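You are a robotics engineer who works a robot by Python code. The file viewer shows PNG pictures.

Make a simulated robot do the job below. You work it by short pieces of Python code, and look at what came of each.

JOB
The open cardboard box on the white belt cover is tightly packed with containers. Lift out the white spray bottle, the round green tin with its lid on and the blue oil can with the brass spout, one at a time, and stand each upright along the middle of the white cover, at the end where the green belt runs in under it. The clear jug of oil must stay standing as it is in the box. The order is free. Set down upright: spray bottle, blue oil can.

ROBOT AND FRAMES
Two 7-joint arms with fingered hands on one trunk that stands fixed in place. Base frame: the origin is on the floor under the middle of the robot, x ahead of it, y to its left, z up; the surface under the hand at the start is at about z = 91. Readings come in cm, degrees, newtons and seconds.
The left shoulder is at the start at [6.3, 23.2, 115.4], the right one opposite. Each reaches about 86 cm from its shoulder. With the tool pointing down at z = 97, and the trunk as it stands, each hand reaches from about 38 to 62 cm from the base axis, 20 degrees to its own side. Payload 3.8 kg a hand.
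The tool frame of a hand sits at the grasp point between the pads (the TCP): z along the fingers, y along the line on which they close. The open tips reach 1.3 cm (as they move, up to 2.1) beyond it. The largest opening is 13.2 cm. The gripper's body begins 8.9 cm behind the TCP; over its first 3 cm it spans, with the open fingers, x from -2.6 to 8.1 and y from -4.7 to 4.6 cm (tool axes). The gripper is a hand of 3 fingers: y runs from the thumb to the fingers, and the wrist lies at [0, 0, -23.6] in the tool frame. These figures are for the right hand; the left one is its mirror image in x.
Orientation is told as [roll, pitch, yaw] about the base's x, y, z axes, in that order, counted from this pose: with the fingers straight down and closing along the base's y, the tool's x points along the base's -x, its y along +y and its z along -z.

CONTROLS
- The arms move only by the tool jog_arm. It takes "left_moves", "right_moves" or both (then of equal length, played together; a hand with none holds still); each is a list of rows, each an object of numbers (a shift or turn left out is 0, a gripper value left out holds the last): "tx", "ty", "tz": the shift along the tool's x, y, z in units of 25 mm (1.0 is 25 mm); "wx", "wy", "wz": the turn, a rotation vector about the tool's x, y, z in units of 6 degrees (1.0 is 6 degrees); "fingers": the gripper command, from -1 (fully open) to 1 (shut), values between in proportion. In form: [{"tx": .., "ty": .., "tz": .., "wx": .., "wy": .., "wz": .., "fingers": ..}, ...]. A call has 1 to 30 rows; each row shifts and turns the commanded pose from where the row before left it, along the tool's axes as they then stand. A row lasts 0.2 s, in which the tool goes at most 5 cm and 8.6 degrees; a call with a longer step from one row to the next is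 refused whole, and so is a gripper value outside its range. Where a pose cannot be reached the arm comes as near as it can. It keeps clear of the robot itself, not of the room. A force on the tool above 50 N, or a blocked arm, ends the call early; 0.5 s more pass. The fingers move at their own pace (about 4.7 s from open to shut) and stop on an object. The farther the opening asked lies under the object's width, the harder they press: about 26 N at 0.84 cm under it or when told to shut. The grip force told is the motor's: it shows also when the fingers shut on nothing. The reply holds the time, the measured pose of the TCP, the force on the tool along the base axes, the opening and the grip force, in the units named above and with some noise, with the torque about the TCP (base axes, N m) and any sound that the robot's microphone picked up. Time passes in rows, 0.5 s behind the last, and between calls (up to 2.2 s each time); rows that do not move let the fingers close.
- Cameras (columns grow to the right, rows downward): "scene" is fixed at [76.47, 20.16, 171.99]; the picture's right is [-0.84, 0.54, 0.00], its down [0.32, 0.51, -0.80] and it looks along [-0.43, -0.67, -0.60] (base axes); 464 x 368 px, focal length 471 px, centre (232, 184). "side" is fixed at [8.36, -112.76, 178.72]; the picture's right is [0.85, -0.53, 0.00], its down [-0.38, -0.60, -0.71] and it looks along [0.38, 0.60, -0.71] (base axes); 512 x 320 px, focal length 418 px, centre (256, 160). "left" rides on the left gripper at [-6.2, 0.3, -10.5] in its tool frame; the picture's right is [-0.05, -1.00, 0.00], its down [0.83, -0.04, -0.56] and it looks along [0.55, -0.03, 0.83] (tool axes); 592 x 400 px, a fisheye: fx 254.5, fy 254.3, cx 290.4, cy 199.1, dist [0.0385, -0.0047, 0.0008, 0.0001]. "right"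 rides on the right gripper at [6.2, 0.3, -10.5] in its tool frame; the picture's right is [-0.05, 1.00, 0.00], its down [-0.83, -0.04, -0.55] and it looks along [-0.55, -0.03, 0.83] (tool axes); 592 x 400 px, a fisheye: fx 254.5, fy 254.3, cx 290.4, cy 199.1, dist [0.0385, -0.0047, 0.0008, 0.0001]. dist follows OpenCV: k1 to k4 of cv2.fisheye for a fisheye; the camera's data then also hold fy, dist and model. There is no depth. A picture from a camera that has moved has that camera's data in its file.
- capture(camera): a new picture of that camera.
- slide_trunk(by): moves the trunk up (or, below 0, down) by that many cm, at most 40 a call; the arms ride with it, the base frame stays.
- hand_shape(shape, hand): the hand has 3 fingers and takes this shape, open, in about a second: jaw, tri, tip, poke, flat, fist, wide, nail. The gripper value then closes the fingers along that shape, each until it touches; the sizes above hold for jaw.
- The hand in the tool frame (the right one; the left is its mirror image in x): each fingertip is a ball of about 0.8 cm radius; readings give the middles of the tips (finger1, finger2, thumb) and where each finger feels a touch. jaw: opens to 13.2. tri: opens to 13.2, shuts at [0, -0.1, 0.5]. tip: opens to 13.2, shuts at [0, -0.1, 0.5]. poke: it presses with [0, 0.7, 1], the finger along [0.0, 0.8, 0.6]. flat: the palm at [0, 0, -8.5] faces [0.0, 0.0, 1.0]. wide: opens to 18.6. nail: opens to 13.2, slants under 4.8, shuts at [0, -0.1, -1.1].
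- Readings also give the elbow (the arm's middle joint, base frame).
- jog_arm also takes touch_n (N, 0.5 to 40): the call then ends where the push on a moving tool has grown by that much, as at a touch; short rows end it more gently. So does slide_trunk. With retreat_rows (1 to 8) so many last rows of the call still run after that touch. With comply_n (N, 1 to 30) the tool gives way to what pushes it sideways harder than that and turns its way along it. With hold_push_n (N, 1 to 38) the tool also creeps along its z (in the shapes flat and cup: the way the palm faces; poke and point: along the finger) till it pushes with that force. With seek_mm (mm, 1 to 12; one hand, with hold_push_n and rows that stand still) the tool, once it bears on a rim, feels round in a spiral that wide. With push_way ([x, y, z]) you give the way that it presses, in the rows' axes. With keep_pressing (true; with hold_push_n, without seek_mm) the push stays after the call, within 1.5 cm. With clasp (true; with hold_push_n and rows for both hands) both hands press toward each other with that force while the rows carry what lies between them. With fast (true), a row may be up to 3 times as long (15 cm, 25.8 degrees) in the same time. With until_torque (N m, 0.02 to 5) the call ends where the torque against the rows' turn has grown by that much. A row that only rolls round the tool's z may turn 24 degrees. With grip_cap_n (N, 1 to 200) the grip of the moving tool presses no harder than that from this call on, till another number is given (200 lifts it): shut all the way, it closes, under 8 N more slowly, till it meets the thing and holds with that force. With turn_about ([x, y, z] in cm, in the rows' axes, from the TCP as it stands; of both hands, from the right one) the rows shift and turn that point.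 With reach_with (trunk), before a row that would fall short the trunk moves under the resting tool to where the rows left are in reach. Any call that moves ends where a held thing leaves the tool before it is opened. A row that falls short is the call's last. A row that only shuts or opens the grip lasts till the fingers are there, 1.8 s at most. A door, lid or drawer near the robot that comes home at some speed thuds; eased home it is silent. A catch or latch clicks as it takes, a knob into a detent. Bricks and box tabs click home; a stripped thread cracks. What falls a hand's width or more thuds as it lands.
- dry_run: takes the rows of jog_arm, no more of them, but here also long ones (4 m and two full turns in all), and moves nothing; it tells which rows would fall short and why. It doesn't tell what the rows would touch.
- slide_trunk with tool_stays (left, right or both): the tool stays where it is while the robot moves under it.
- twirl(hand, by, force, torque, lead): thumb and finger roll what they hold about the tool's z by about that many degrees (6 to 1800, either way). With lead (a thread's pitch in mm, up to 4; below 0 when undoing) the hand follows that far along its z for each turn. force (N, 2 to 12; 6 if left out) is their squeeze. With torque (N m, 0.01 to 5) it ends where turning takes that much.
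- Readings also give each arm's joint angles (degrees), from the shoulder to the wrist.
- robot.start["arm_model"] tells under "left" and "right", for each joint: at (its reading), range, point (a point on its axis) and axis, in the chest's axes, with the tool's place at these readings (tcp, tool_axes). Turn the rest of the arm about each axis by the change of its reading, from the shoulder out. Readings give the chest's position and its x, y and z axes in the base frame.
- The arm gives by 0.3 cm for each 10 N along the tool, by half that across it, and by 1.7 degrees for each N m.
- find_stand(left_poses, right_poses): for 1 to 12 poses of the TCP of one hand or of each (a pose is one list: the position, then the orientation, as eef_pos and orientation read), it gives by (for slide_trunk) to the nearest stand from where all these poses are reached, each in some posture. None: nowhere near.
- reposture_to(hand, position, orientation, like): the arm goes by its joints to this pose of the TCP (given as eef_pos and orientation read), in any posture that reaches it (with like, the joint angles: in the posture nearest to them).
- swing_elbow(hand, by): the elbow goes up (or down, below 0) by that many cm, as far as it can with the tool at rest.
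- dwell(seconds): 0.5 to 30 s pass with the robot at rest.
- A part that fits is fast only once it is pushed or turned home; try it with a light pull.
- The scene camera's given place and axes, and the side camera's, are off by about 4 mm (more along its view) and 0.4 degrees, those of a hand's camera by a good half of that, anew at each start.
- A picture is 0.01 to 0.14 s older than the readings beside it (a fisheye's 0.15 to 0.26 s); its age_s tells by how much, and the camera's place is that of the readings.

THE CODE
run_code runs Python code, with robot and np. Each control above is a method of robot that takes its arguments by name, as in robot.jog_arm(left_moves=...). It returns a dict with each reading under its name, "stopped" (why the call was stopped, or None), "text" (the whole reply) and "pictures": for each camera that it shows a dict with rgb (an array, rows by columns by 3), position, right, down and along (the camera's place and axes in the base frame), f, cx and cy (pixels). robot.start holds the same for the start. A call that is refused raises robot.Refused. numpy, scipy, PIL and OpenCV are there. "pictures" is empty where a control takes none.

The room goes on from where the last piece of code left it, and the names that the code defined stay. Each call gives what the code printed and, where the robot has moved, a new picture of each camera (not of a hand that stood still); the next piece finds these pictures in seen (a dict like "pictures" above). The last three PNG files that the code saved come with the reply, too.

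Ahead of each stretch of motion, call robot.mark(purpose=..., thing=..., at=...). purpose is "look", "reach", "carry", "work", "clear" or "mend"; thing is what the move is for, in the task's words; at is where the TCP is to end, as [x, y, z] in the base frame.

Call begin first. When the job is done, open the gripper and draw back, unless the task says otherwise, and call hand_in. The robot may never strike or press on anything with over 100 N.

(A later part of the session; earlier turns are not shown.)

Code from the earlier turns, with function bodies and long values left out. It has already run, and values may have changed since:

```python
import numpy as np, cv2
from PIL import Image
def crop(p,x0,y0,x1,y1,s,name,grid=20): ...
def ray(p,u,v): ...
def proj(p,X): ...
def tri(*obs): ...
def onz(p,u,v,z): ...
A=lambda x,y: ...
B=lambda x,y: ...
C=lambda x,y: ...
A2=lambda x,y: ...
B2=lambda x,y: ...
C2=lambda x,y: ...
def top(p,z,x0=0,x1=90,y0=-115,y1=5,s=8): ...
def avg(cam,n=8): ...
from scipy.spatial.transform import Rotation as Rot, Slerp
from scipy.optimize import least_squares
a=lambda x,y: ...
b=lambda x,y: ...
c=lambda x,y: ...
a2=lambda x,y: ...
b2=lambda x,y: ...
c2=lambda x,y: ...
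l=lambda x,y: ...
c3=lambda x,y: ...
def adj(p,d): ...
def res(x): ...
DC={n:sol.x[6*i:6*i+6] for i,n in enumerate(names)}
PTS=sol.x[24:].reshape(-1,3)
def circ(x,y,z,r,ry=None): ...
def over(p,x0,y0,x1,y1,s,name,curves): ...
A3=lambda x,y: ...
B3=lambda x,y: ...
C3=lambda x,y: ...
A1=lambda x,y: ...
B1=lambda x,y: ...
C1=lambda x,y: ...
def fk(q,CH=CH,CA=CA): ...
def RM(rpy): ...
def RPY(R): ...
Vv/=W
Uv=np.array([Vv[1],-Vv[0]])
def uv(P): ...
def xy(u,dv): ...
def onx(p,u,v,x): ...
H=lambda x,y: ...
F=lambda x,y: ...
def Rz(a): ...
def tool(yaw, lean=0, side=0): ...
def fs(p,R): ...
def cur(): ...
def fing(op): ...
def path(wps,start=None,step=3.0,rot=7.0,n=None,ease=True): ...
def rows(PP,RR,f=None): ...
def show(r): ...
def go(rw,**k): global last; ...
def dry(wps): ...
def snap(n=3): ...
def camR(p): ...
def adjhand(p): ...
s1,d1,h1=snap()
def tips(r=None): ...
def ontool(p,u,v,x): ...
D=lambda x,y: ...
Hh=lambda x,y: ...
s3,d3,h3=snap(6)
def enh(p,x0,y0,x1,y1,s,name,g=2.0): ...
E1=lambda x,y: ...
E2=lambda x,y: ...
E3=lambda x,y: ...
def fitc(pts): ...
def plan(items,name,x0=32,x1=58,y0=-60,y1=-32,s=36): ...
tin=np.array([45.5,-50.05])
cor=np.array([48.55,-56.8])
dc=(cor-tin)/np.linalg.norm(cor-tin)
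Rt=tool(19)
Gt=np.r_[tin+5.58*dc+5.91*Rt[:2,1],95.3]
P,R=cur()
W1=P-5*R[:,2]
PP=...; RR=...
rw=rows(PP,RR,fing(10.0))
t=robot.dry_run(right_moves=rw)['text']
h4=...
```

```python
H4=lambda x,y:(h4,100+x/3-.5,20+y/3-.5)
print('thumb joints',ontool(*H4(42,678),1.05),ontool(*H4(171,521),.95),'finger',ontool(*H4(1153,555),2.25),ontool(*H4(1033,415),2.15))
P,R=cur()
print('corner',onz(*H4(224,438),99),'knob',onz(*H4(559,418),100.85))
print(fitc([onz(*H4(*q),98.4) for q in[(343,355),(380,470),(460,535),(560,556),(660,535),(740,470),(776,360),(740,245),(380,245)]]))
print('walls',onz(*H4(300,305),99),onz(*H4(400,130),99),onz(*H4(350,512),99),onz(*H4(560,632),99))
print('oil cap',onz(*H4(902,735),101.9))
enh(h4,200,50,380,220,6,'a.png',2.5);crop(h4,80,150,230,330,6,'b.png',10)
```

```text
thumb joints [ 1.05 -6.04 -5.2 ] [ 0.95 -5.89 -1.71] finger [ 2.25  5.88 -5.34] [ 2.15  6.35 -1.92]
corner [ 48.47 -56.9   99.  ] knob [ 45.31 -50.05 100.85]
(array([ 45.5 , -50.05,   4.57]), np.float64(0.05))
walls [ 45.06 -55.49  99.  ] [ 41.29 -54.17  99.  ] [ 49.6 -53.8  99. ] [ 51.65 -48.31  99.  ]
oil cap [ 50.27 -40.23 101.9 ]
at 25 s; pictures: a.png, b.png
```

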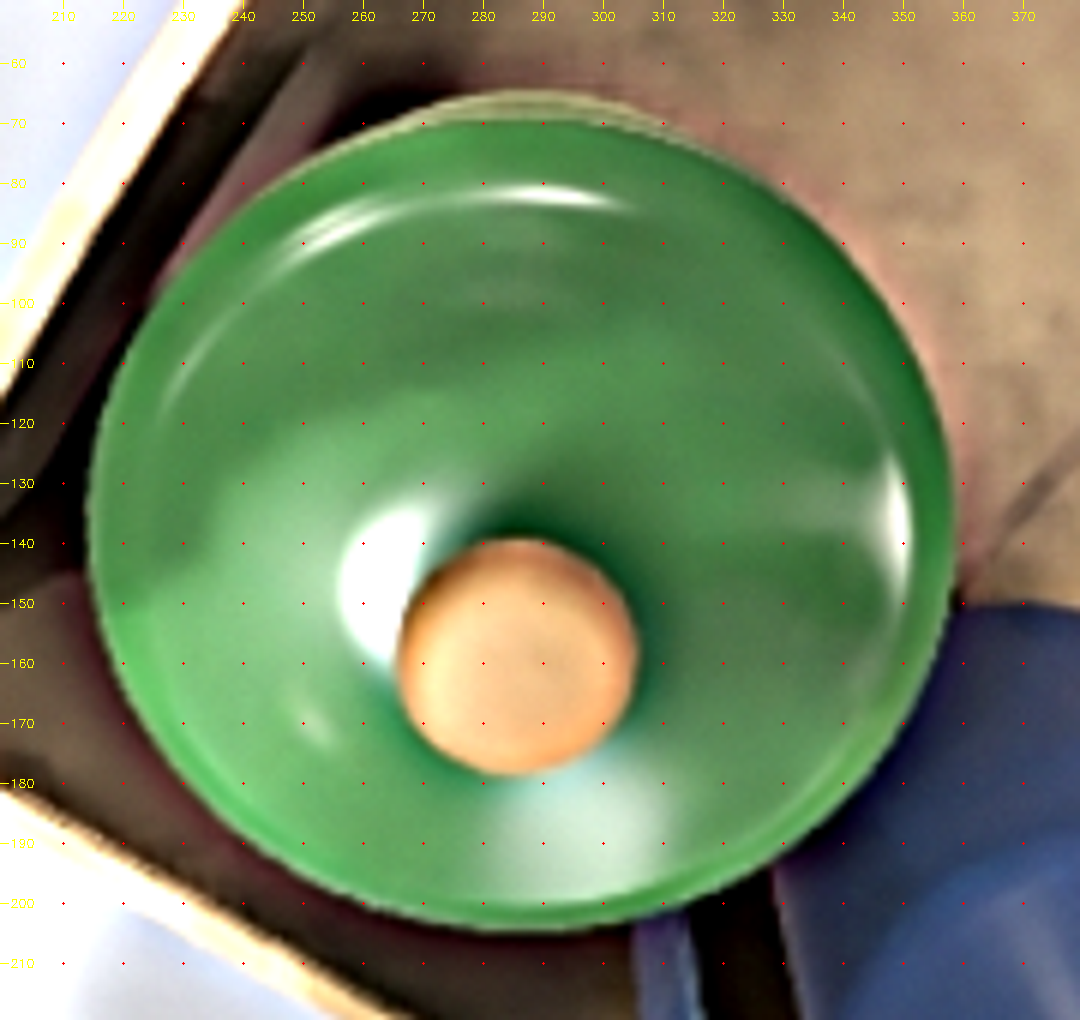

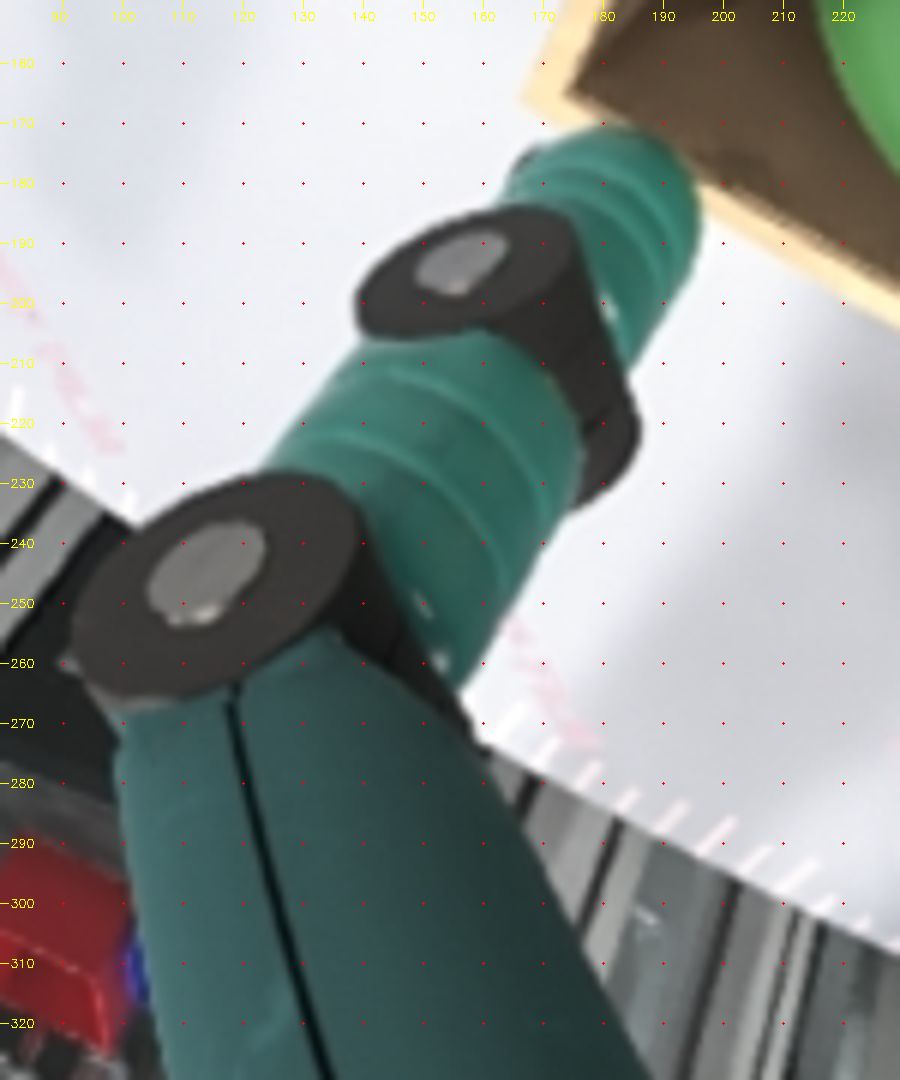

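```python
Gt=np.array([45.85,-49.63,95.3])
PP,RR=path([([*Gt[:2],101.3],Rt),(Gt,Rt)],step=0.7)
r=go(rows(PP,RR),touch_n=5);print(np.round(tips(),2))
s5,d5,h5=snap(2);crop(h5,80,60,520,400,2,'a.png');crop(s5,135,180,235,290,8,'b.png')
```

```text
stopped: None
t: 28.9
right_eef_pos: [46.09, -49.62, 95.15]
right_orientation: [-0.1, 0.2, 19.0]
right_wrist_force: [0.4, -0.5, -0.3]
right_ft_torque: [0.0, 0.01, -0.02]
right_opening: 9.65
right_grasp_force: 0.0
right_shape: jaw
right_fingertips: [[1.19, 5.86, 0.49], [-1.17, 5.82, 0.51], [0.01, -5.91, 0.44]]
right_joint angles: [-22.6, 134.1, 16.4, 84.0, -47.5, 65.1, 71.3]
right_elbow: [18.39, -47.33, 129.63]
right joints allow a turn about the tool's z of: [110.0, -250.0]
chest position: [2.05, -0.03, 113.26]
[[ 43.06 -44.47  94.65]
 [ 45.3  -43.74  94.63]
 [ 48.   -55.21  94.72]]
at 29 s; pictures: scene, right, side, a.png, b.png
```

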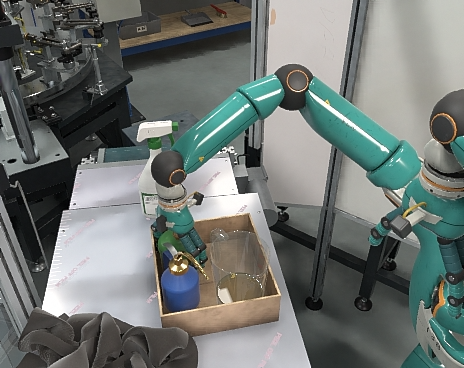

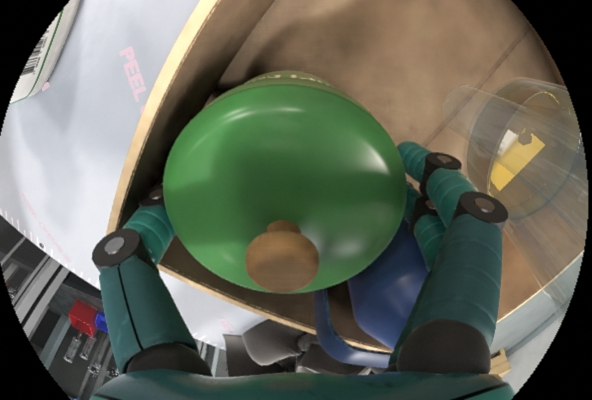

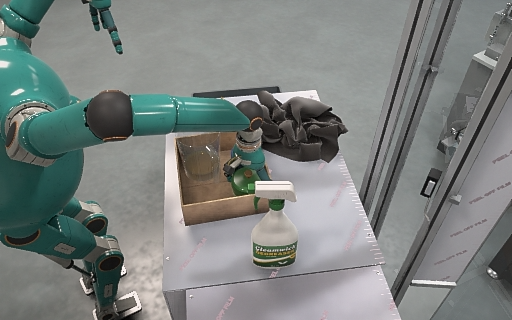

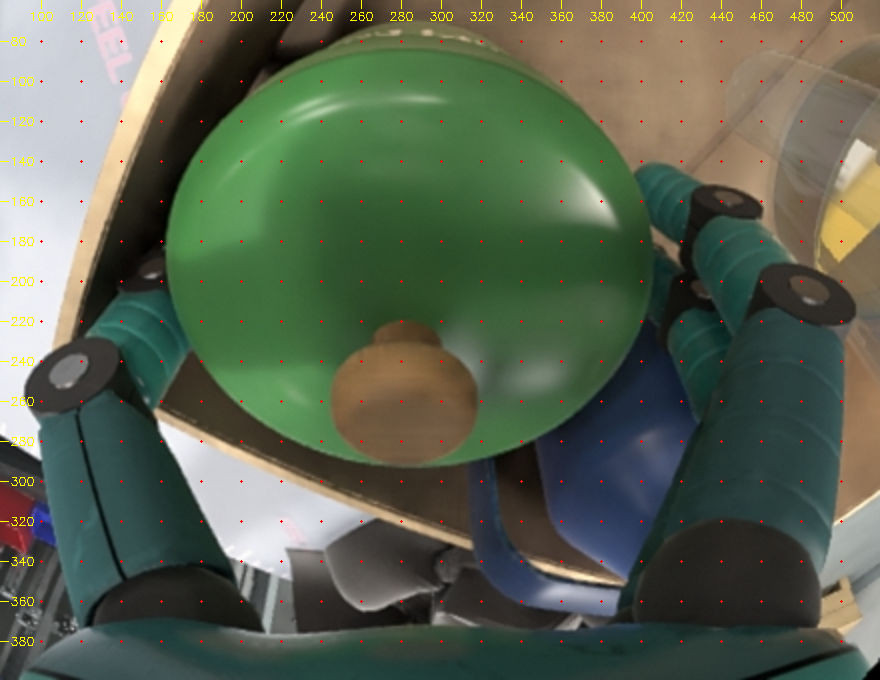

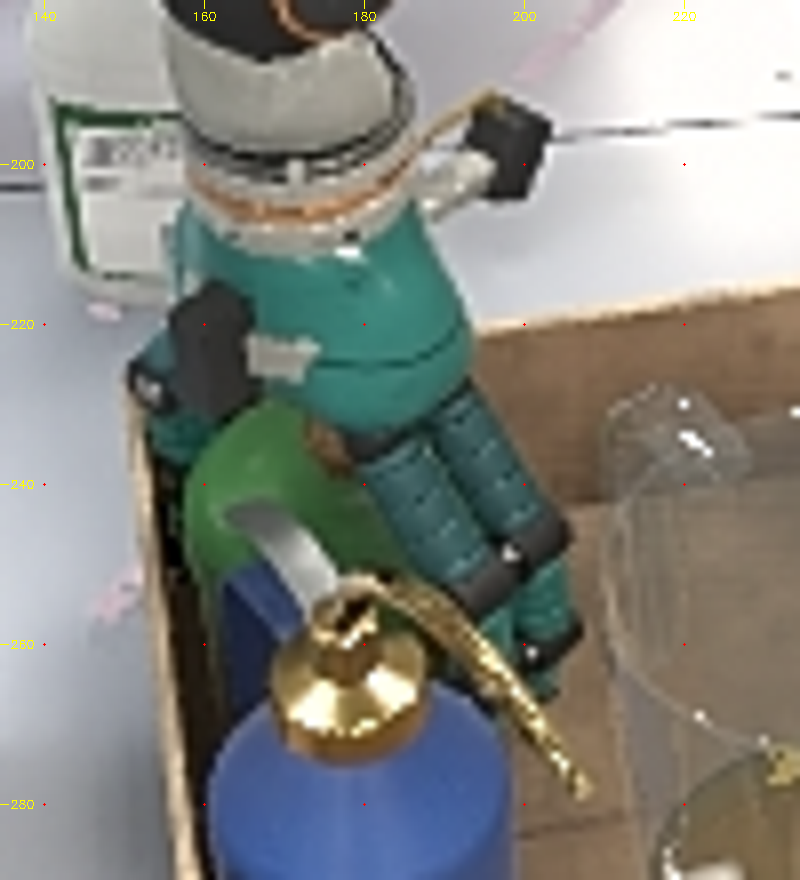

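```python
rw=[{'fingers':1.0,'tx':0.1/2.5,'ty':-0.05/2.5},{'tx':0.15/2.5,'ty':-0.12/2.5},{'tx':0.15/2.5,'ty':-0.13/2.5},{},{},{},{}]
r=go(rw,grip_cap_n=20);print(np.round(tips(),2))
s5,d5,h5=snap(2);crop(h5,80,60,520,400,2,'a.png');crop(s5,135,180,235,290,8,'b.png')
```

```text
stopped: None
t: 30.7
right_eef_pos: [45.67, -50.01, 95.39]
right_orientation: [0.0, 0.2, 19.0]
right_wrist_force: [-0.5, -0.3, 0.1]
right_mean force: [0.11, 0.33, -0.08]
right_ft_torque: [0.13, 0.03, 0.01]
right_opening: 7.66
right_grasp_force: 19.9
right_shape: jaw
right_fingertips: [[1.11, 4.49, 0.5], [-1.17, 4.34, 0.54], [-0.05, -5.08, 0.32]]
right_touch: [[1.05, 3.94, 0.56], [-1.13, 3.9, 0.55], [-0.09, -4.53, 0.4]]
right_joint angles: [-21.8, 133.3, 15.8, 84.1, -47.9, 65.4, 71.0]
right_elbow: [18.09, -47.98, 129.39]
right joints allow a turn about the tool's z of: [110.0, -250.0]
chest position: [2.06, -0.03, 113.26]
heard: pop
[[ 43.16 -46.13  94.89]
 [ 45.36 -45.53  94.85]
 [ 47.37 -54.8   95.07]]
at 31 s; pictures: scene, right, side, a.png, b.png
```

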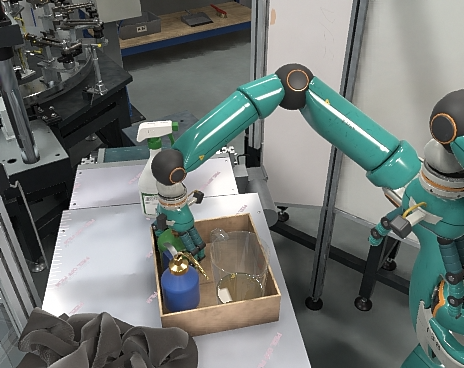

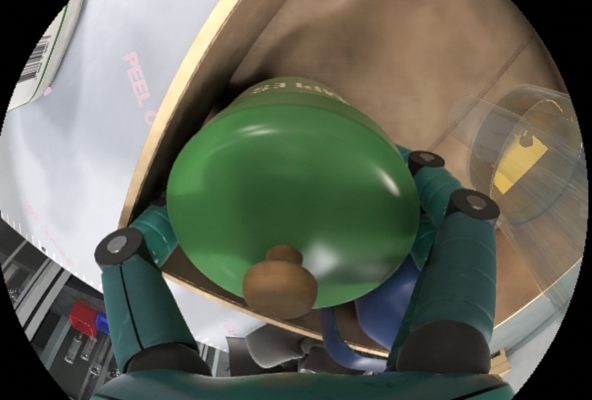

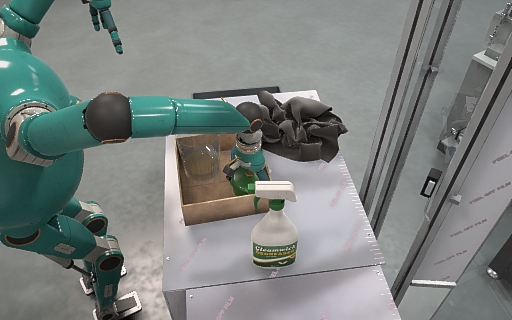

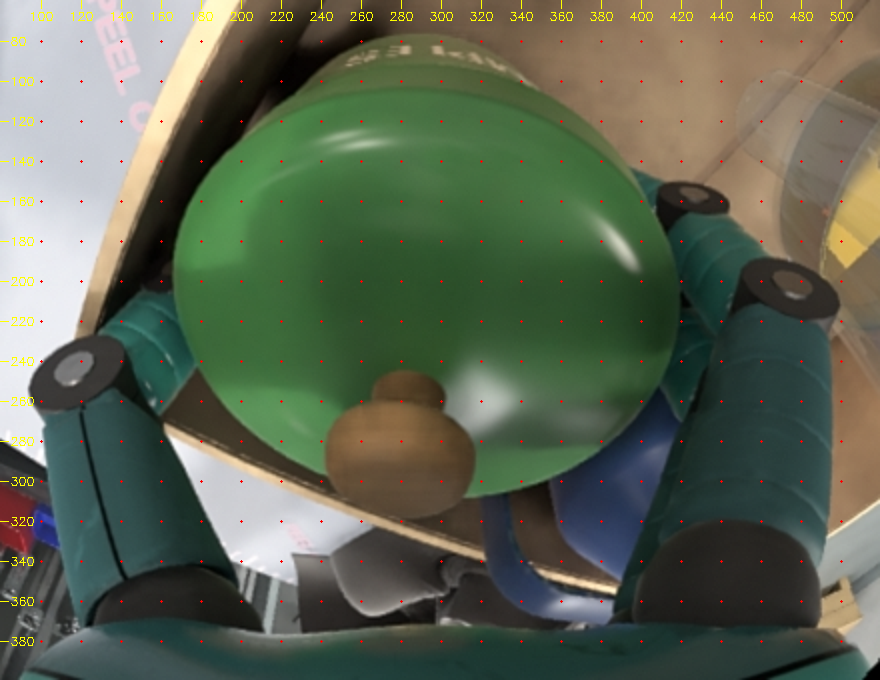

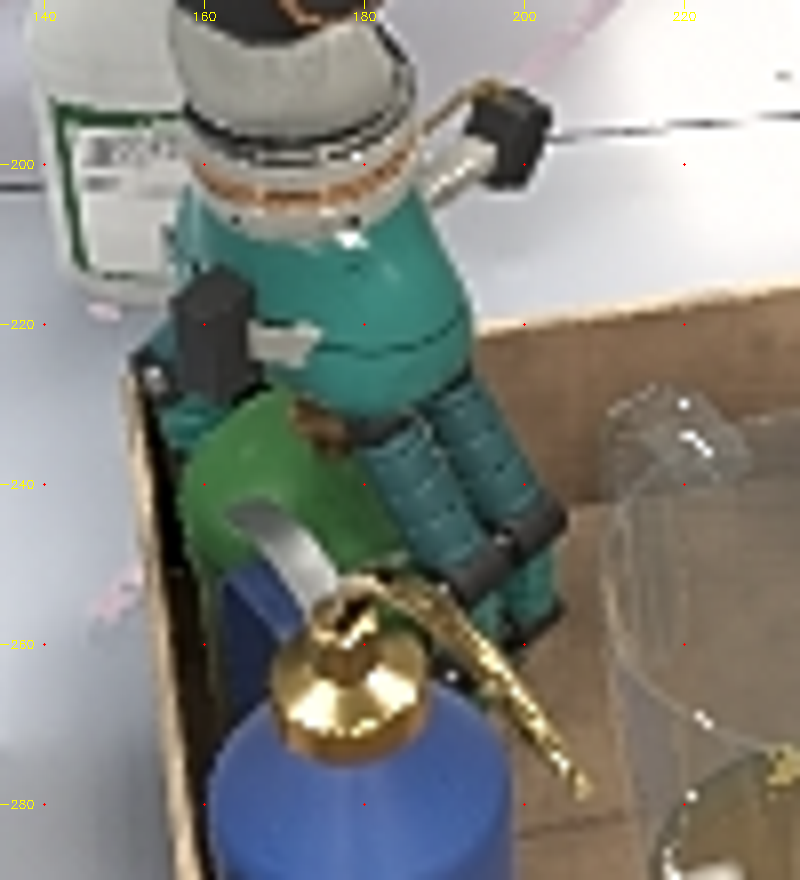

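```python
s5,d5,h5=snap(6)
H5=lambda x,y:(h5,80+x/2-.5,60+y/2-.5)
out=[(174,265),(185,205),(230,152),(320,103),(420,87),(520,100),(600,145),(655,205),(680,290),(668,380),(620,445),(540,488),(480,497),(320,471),(250,428),(195,350)]
def fitlid(p_obs,r=4.57,x0=None):
    def res(x):
        n=np.array([x[3],x[4],1]);n/=np.linalg.norm(n);o_=[]
        for ob in p_obs:
            o,d=ray(*ob);X=o+d*((x[:3]-o)@n)/(d@n);o_.append(np.linalg.norm(X-x[:3])-r)
        return o_
    s=least_squares(res,x0 if x0 is not None else [45.5,-50,98.6,0,-.1]);return s.x.round(2),np.abs(s.fun).max().round(2)
print(fitlid([H5(*q) for q in out]))
print('knob',tri(H5(400,458),(s5,135+320/8-.5,180+425/8-.5)))
enh(s5,145,205,215,285,12,'a.png',1.5);enh(d5,220,150,285,215,14,'b.png',1.5);enh(h5,130,50,460,340,3,'c.png',1.5)
lf5=adj(avg('left',6),DC['lf']);enh(lf5,490,20,580,110,10,'a2.png',1.5)
```

```text
(array([ 4.544e+01, -5.019e+01,  9.919e+01,  3.000e-02, -1.200e-01]), np.float64(0.08))
knob (array([ 45.89, -50.32, 101.08]), [0.0, 0.0])
at 31 s; pictures: b.png, c.png, a2.png
```

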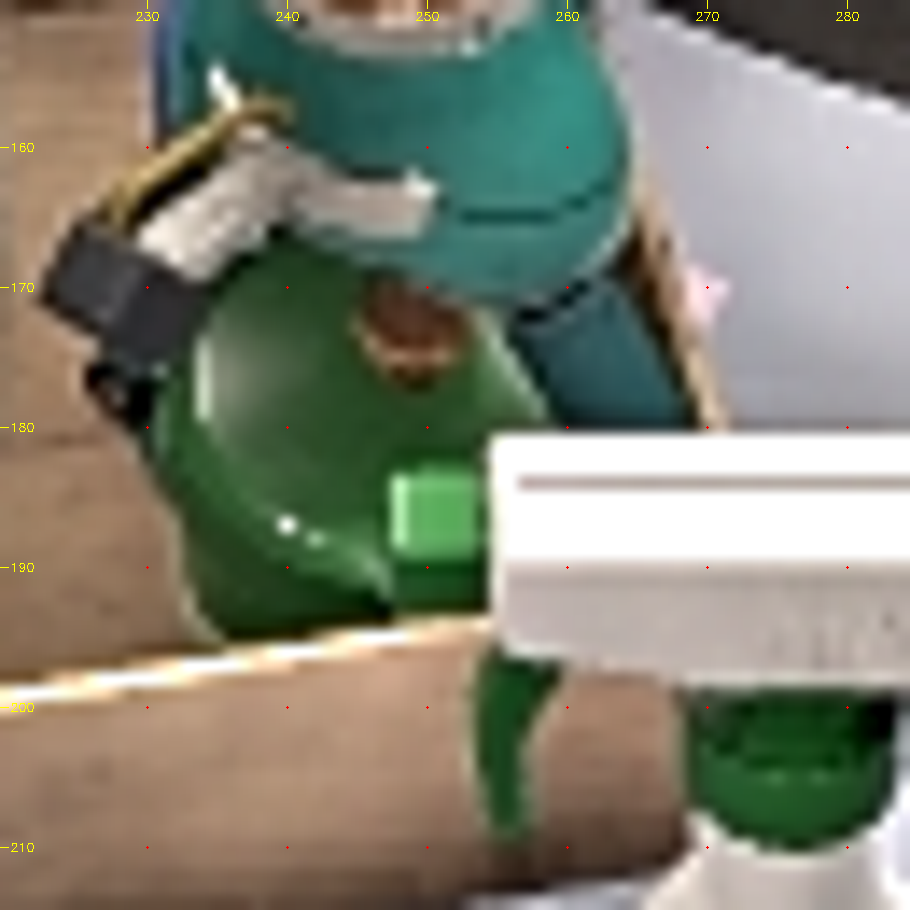

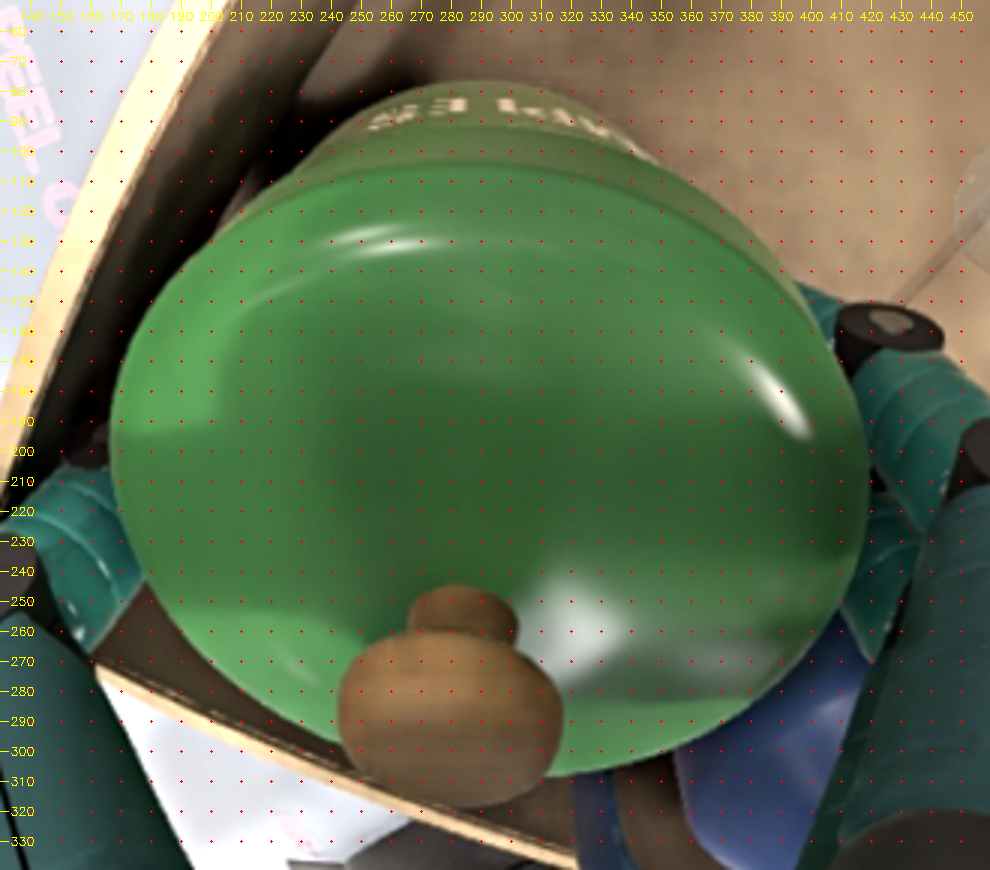

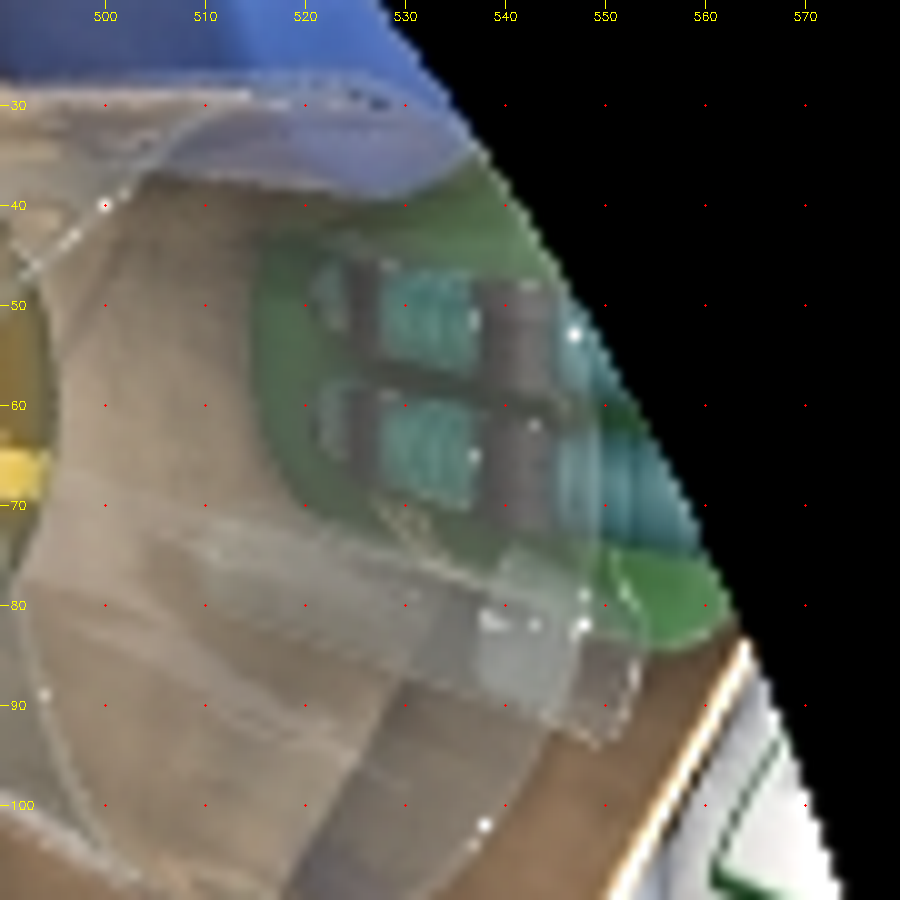

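```python
Gt0,Rt0=cur();h5g=h5
Tt=np.array([*xy(38.4,-5.9),Gt0[2]-0.35])
robot.mark(purpose='carry',thing='round green tin',at=[float(x) for x in Tt.round(1)])
PP,RR=path([(Gt0+[-0.3,0.05,2.0],Rt),(Gt0+[-0.5,0,10.3],Rt)],step=1.2)
r=go(rows(PP,RR))
s6,d6,h6=snap(4);crop(s6,135,150,235,280,8,'a.png');crop(d6,205,110,295,215,9,'b.png')
```

```text
stopped: None
t: 33.4
right_eef_pos: [45.18, -50.03, 105.58]
right_orientation: [-0.1, -0.6, 19.0]
right_wrist_force: [-0.1, 0.8, -2.6]
right_ft_torque: [-0.01, 0.0, 0.01]
right_opening: 7.42
right_grasp_force: 20.3
right_shape: jaw
right_fingertips: [[1.18, 4.18, 0.49], [-1.17, 4.34, 0.54], [-0.05, -5.08, 0.32]]
right_touch: [[1.06, 3.71, 0.51], [-1.1, 3.88, 0.52], [-0.1, -4.45, 0.41]]
right_joint angles: [-6.0, 131.9, 14.2, 80.1, -49.1, 81.4, 71.1]
right_elbow: [15.4, -48.13, 131.73]
right joints allow a turn about the tool's z of: [110.0, -250.0]
chest position: [2.09, -0.04, 113.23]
at 33 s; pictures: scene, right, side, a.png, b.png
```

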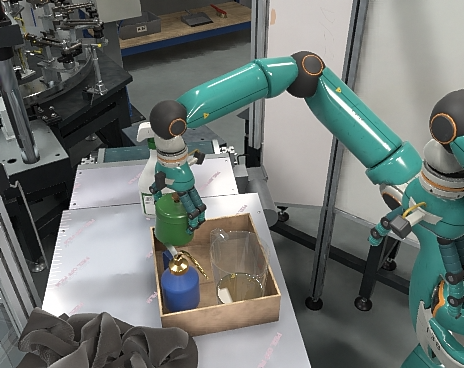

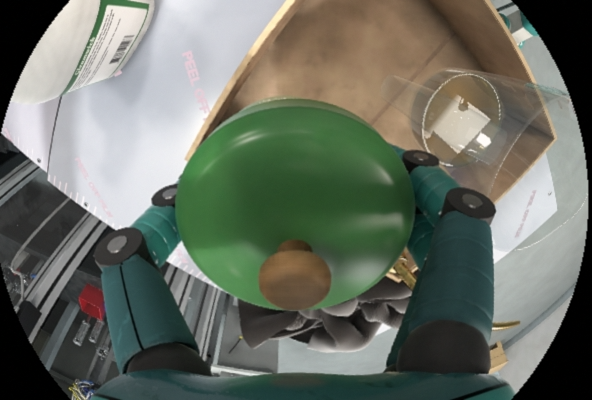

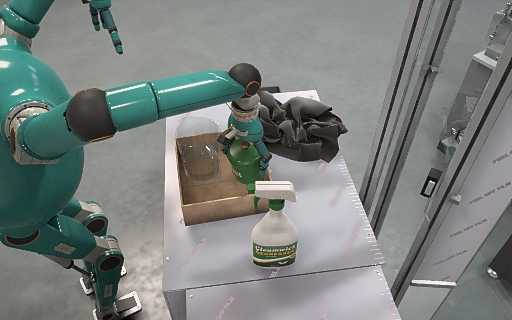

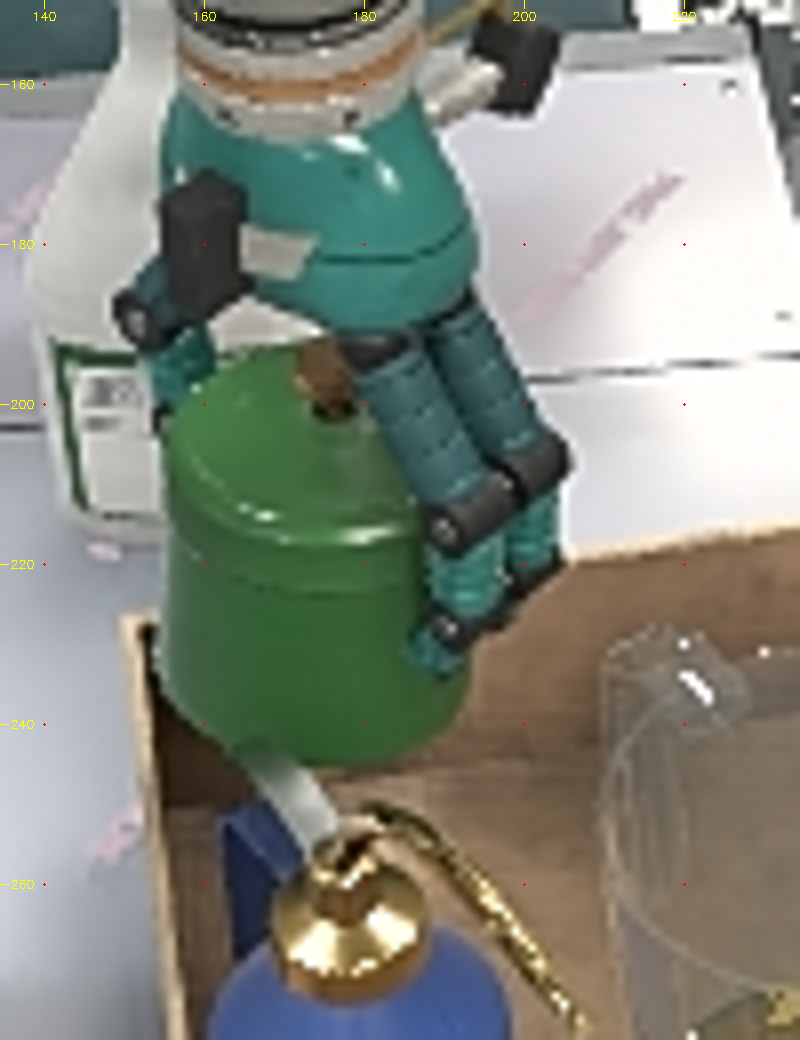

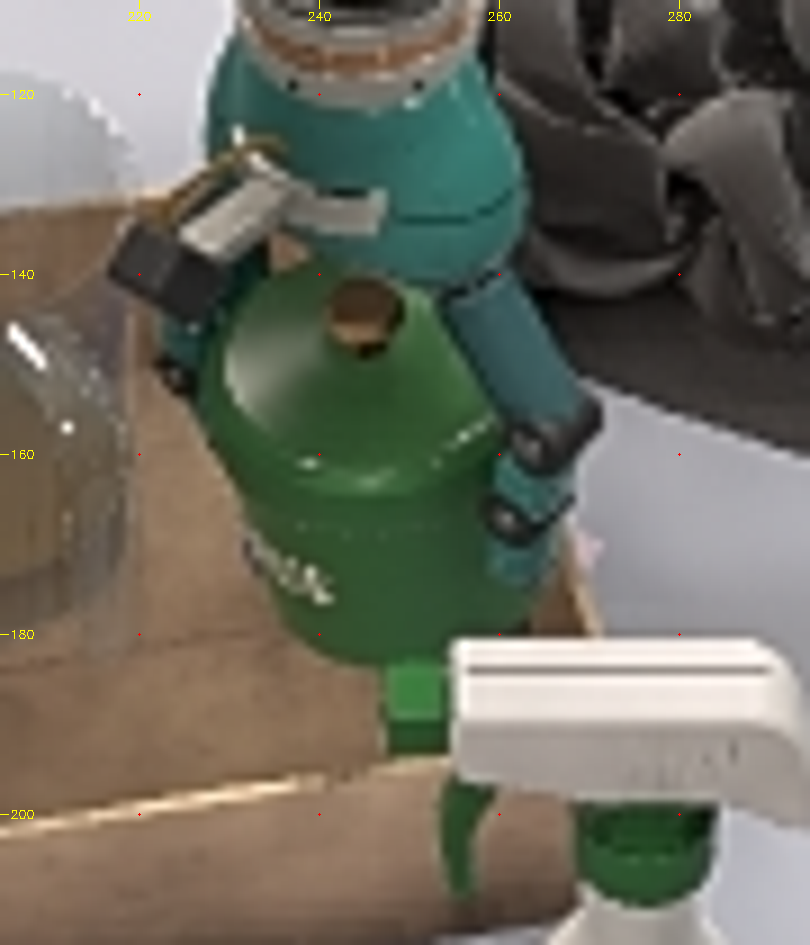

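```python
S6=lambda x,y:(s6,135+x/8-.5,150+y/8-.5);D6=lambda x,y:(d6,205+x/9-.5,110+y/9-.5)
kn=tri(S6(328,372),D6(362,312),(h6,295,279));print('knob',kn)
bot=[S6(160,680),S6(190,720),S6(240,750),S6(330,768),S6(400,760),S6(450,733),D6(290,635),D6(330,658),D6(370,664),D6(520,630)]
print('bottom',fitlid(bot,4.3,[45.5,-50.5,101.8,0,0]))
hl=[(h6,176,208),(h6,186,163),(h6,212,133),(h6,250,112),(h6,290,106),(h6,330,110),(h6,372,128),(h6,400,160),(h6,414,205),(h6,402,255),(h6,375,288),(h6,335,307),(h6,255,304),(h6,210,278),(h6,185,245)]
print('lid',fitlid(hl,4.57,[45,-50,109,0,0]))
print(np.round(tips(),2))
def tcirc(c,n,h,r):
    n=np.array([n[0],n[1],1.]);n/=np.linalg.norm(n);a=np.cross([0,1,0],n);a/=np.linalg.norm(a);b_=np.cross(n,a);t=np.linspace(0,2*np.pi,61)
    return np.array(c)+h*n+r*(np.outer(np.cos(t),a)+np.outer(np.sin(t),b_))
fb=fitlid(bot,4.3,[45.5,-50.5,101.8,0,0])[0];n=(kn[0]-fb[:3]);print(np.linalg.norm(n));n=n[:2]/n[2];print(n)
cv=[tcirc(fb[:3],n,0,4.3),tcirc(fb[:3],n,5.9,4.5),tcirc(fb[:3],n,7.1,4.57)]
over(s6,135,150,235,280,8,'a.png',cv);over(d6,205,110,295,215,9,'b.png',cv);over(h6,130,50,460,340,3,'c.png',cv)
```

```text
knob (array([ 44.89, -49.97, 111.2 ]), [0.14, 0.2, 0.08])
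bottom (array([ 4.6150e+01, -4.9920e+01,  1.0141e+02, -1.9000e-01, -1.0000e-02]), np.float64(0.18))
lid (array([ 4.5070e+01, -5.0030e+01,  1.0905e+02, -1.1000e-01, -1.0000e-01]), np.float64(0.07))
[[ 42.71 -46.46 105.07]
 [ 44.88 -45.54 105.04]
 [ 46.88 -54.82 105.27]]
9.870876354204833
[-0.12870276 -0.00510725]
at 33 s; pictures: a.png, b.png, c.png
```

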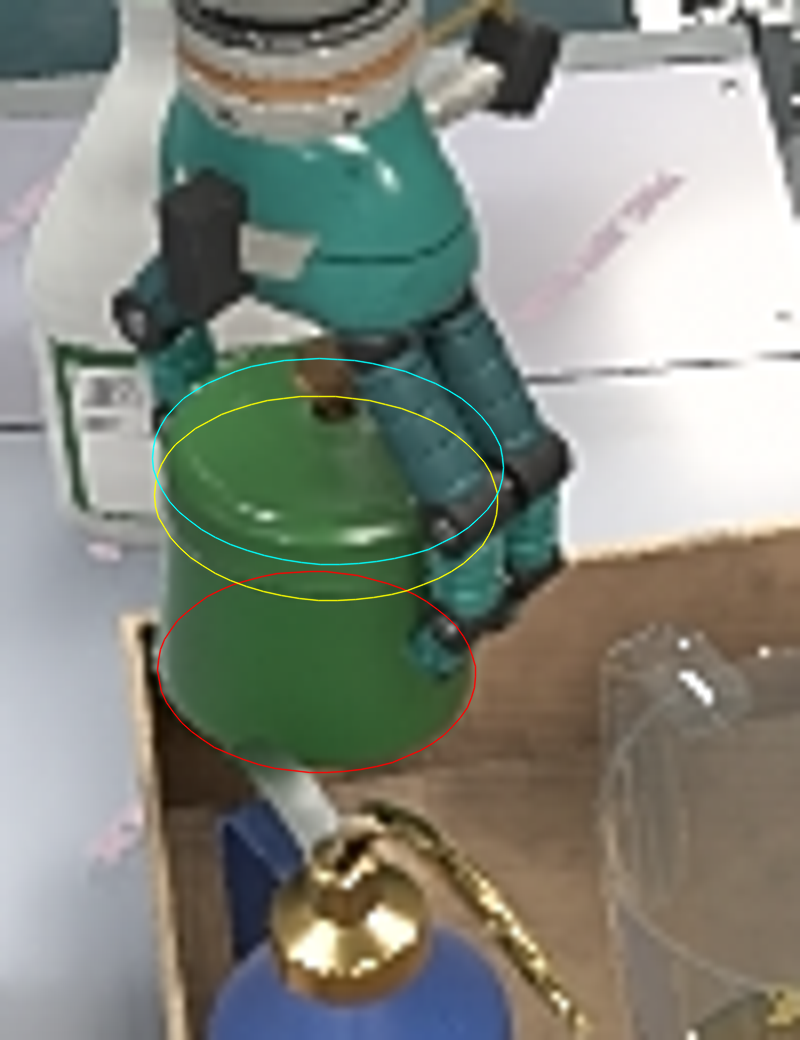

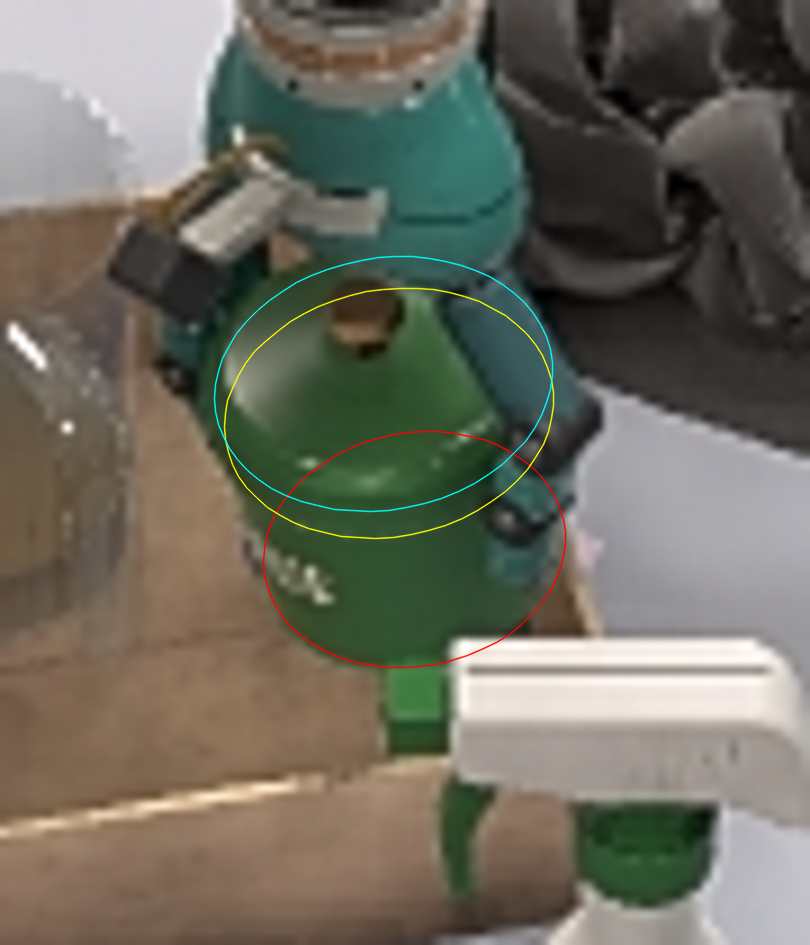

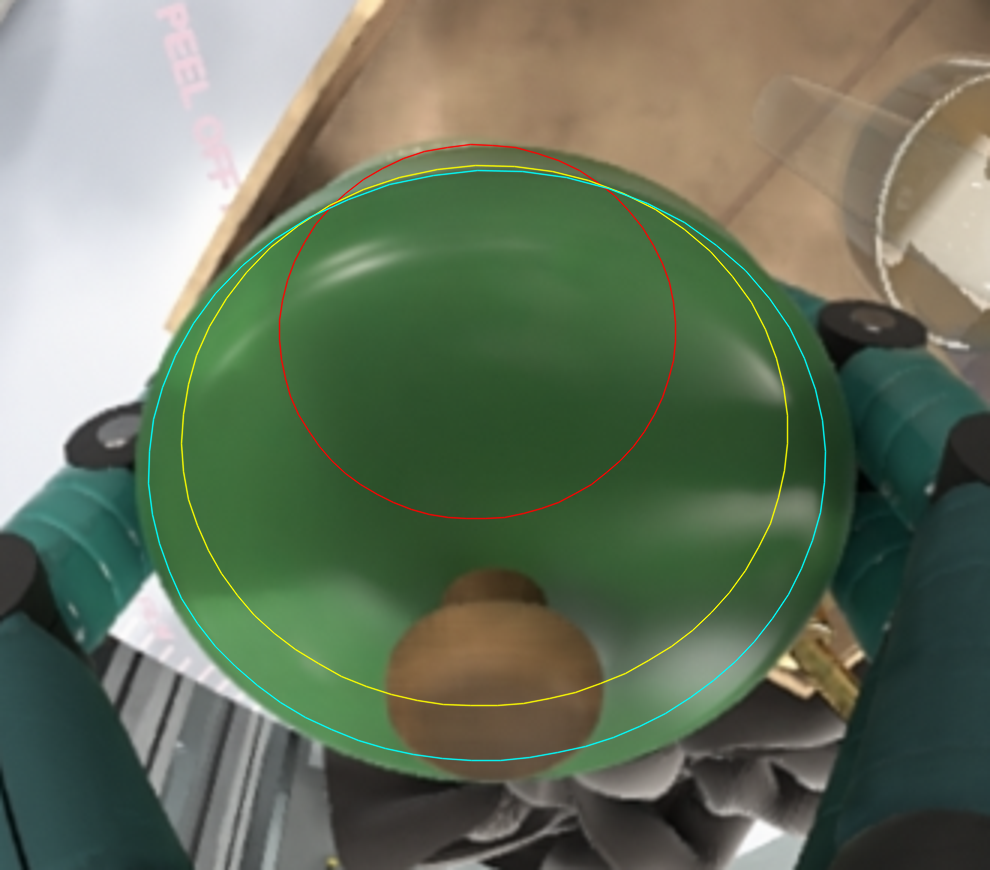

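```python
from scipy.spatial import cKDTree
from matplotlib.path import Path
```

```text
Traceback (most recent call last):
  File "code25", line 3, in <module>
    from matplotlib.path import Path
ModuleNotFoundError: No module named 'matplotlib'
at 33 s; pictures: none, as the robot has not moved
```

```python
from scipy.spatial import cKDTree
nz=tri((s5,175.5,128),(d5,250,186));bk=tri((s5,138,135),(d5,295,198));print(nz,bk,uv(nz[0]),uv(bk[0]))
ax=(nz[0]-bk[0])[:2];ax/=np.linalg.norm(ax);print(np.degrees(np.arctan2(ax[1],ax[0])))
ax=np.array([np.cos(np.radians(149.5)),np.sin(np.radians(149.5))]);ay=np.array([-ax[1],ax[0]]);sp=np.array([40.5,-69.45])
def ell(z,a,b_,c=0):
    t=np.linspace(0,2*np.pi,61);return np.c_[sp+np.outer(c+a*np.cos(t),ax)+np.outer(b_*np.sin(t),ay),np.full(61,z)]
def rect(z,a0,a1,b_):
    q=[(a,s_*b_) for s_ in(1,-1) for a in np.linspace(a0,a1,30)[::s_]]+[(a,b__) for a in(a0,a1) for b__ in np.linspace(-b_,b_,7)]
    return np.array([[*(sp+a*ax+b__*ay),z] for a,b__ in q])
spc=[ell(z,np.interp(z,[102,109,114],[5.4,1.5,1.6]),np.interp(z,[102,109,114],[3,1.5,1.6])) for z in np.arange(91,114,.5)]+[rect(z,-4.2,6.2,1.25) for z in np.arange(115,118,.5)]+[rect(z,3.5,5,.8) for z in np.arange(110,115,.5)]
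over(s5,110,100,230,240,6,'a.png',spc[::4]);over(d6,230,160,330,280,7,'b.png',spc[::4])
SPR=cKDTree(np.vstack(spc))
bc=PTS[[0,1,2,3,0],:2]
BOX=cKDTree(np.array([[*(bc[i]+t*(bc[i+1]-bc[i])),z] for i in range(4) for t in np.linspace(0,1,80) for z in np.arange(91,99.1,.4)]))
def handsph(yt,yf):
    s=[]
    for x in(1.2,-1.2):s+=[(x,yf,.5,.85),(x,yf+.5,-.5,.9),(x,yf+.9,-1.5,1),(x,yf+.9,-3,1),(x,max(yf+.5,5.5),-5,1.15),(x,5,-7,1.15)]
    s+=[(0,-yt,.4,.85),(0,-yt-.2,-1.5,1),(0,-yt-.4,-3,1),(0,-6.1,-5,1.15),(0,-5,-7,1.15)]
    s+=[(0,y,z,2.8) for y in(-1.9,0,1.9) for z in(-11,-13)]+[(0,0,z,3.7) for z in(-16,-18,-20,-22,-23.6)]
    s+=[(6.9,.3,-11.2,1.5),(5,.3,-11.5,.8),(-3.7,0,-11,1),(-3.7,0,-13,1)]
    return np.array(s)
def clr(P,R,tree,hs):return (tree.query(P+hs[:,:3]@R.T)[0]-hs[:,3]).min().round(2)
P6,R6=cur();Rlev=Rot.from_euler('y',6.5,degrees=True).as_matrix()@R6
off=R6.T@(np.array([46.0,-49.95,101.5])-P6)
for u_,dv in[(38.4,-6),(38.6,-6.6),(38.8,-7.2)]:
  for dy in(15,20,25,30):
    R=Rz(dy)@Rlev;P=np.array([*xy(u_,dv),91])-R@off
    print(u_,dv,dy,'spray',min(clr(P+[0,0,h],R,SPR,handsph(5.7,5.6)) for h in range(0,12)),'box',clr(P,R,BOX,handsph(5.7,5.6)),'tin-spray',(SPR.query([*xy(u_,dv),97])[0]-4.57).__round__(2))
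```

```text
(array([ 36.36, -65.99, 116.72]), [0.03, 0.03]) (array([ 43.44, -71.64, 114.24]), [0.08, 0.08]) [45.07 -5.14] [47.29  3.64]
141.40934179105793
38.4 -6 15 spray 0.76 box 0.32 tin-spray 1.56
38.4 -6 20 spray 1.23 box 0.74 tin-spray 1.56
38.4 -6 25 spray 0.78 box 1.19 tin-spray 1.56
38.4 -6 30 spray 0.25 box 1.66 tin-spray 1.56
38.6 -6.6 15 spray 0.58 box 0.48 tin-spray 1.63
38.6 -6.6 20 spray 1.05 box 0.9 tin-spray 1.63
38.6 -6.6 25 spray 1.34 box 1.34 tin-spray 1.63
38.6 -6.6 30 spray 0.82 box 1.81 tin-spray 1.63
38.8 -7.2 15 spray 0.44 box 0.63 tin-spray 1.74
38.8 -7.2 20 spray 0.88 box 1.05 tin-spray 1.74
38.8 -7.2 25 spray 1.36 box 1.49 tin-spray 1.74
38.8 -7.2 30 spray 1.4 box 1.97 tin-spray 1.74
at 33 s; pictures: a.png, b.png
```

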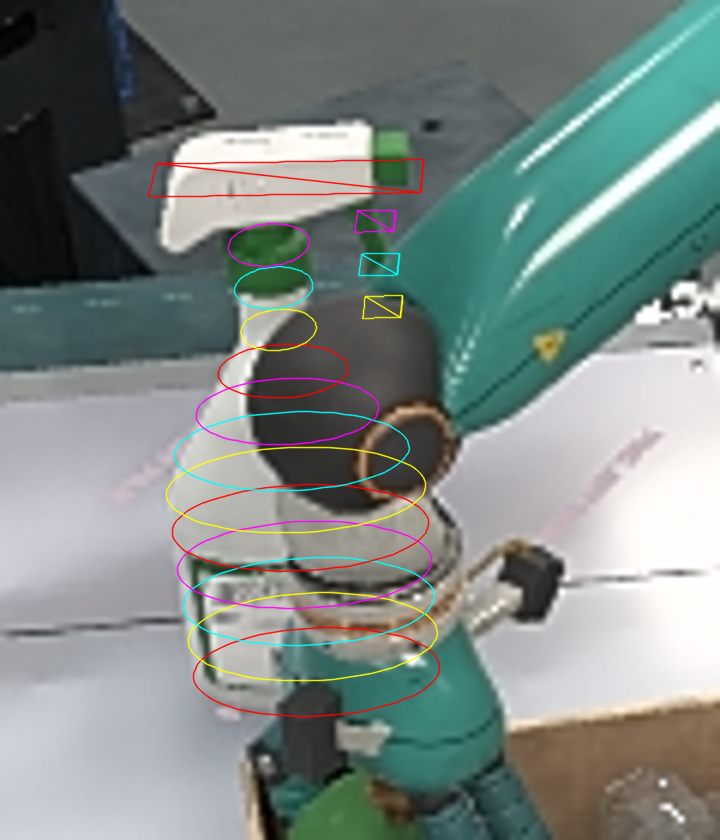

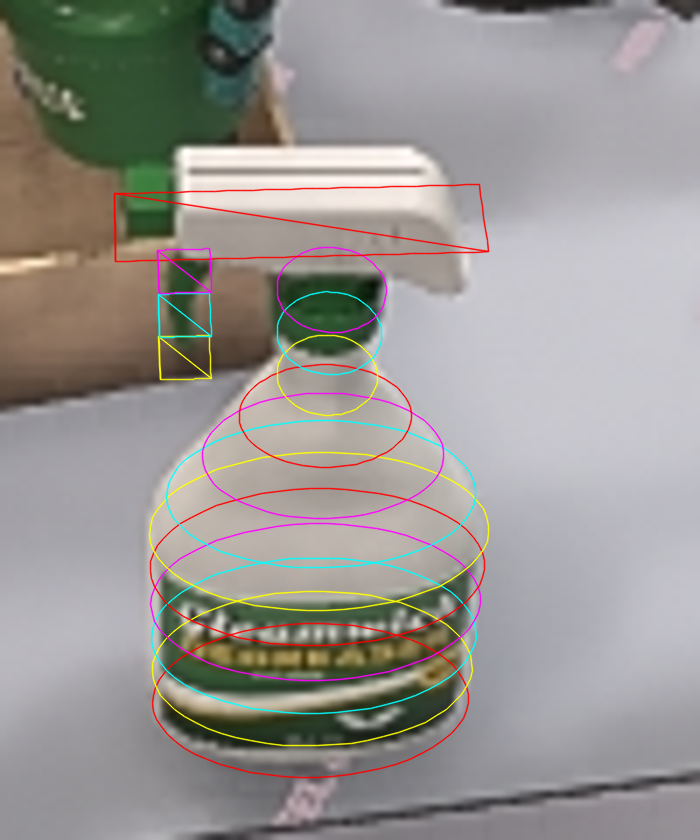

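```python
Rtp=Rz(25)@Rlev;Tt=np.array([*xy(38.5,-6.5),91])-Rtp@off;U3=np.r_[Uv,0];V3=np.r_[Vv,0]
robot.mark(purpose='carry',thing='round green tin',at=[float(x) for x in Tt.round(1)])
PP,RR=path([(Tt-2.5*U3+[0,0,11.0],Rz(22)@Rlev),(Tt-0.1*U3+[0,0,8],Rtp),(Tt+[0,0,1.2],Rtp)],step=1.2,rot=4)
tl=(np.vstack([tcirc([46.1,-49.93,101.45],n,h,4.35 if h<5 else 4.57) for h in(0,2,4,6,7.5)])-P6)@R6
print(len(PP),Tt,'tin-box',min(BOX.query(p+tl@R.T)[0].min() for p,R in zip(PP,RR)),'tin-spray',min(SPR.query(p+tl@R.T)[0].min() for p,R in zip(PP,RR)),'hand-spray',min(clr(p,R,SPR,handsph(5.1,4.4)) for p,R in zip(PP,RR)))
rw=rows(PP,RR);t=robot.dry_run(right_moves=rw)['text'];print(t)
if t.startswith('every') and min(BOX.query(p+tl@R.T)[0].min() for p,R in zip(PP,RR))>1:
    r=go(rw)
    s7,d7,h7=snap(3);crop(s7,125,110,235,250,7,'a.png');crop(d7,200,130,310,275,7,'b.png')
```

```text
24 [ 37.54787795 -59.66514675  95.14659981] tin-box 1.5069677099866015 tin-spray 1.6578081969891783 hand-spray 1.29
every row is in reach
right fingertips at the last pose, as now bent (base frame): [[33.8, -57.6, 96.2], [35.3, -55.7, 95.9], [41.1, -63.4, 95.8]]
stopped: None
t: 38.3
right_eef_pos: [37.64, -59.72, 96.42]
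right_orientation: [2.1, 5.8, 44.4]
right_wrist_force: [0.3, 0.4, -1.6]
right_ft_torque: [0.0, -0.02, -0.01]
right_opening: 7.42
right_grasp_force: 20.4
right_shape: jaw
right_fingertips: [[1.18, 4.18, 0.49], [-1.17, 4.34, 0.54], [-0.05, -5.08, 0.32]]
right_touch: [[0.96, 3.65, 0.5], [-1.12, 3.99, 0.54], [-0.02, -4.46, 0.43]]
right_joint angles: [24.7, 113.3, -17.2, 85.2, -69.3, 85.5, 42.1]
right_elbow: [10.56, -53.73, 123.84]
right joints allow a turn about the tool's z of: [150.0, -210.0]
chest position: [2.17, -0.03, 113.12]
at 38 s; pictures: scene, right, side, a.png, b.png
```

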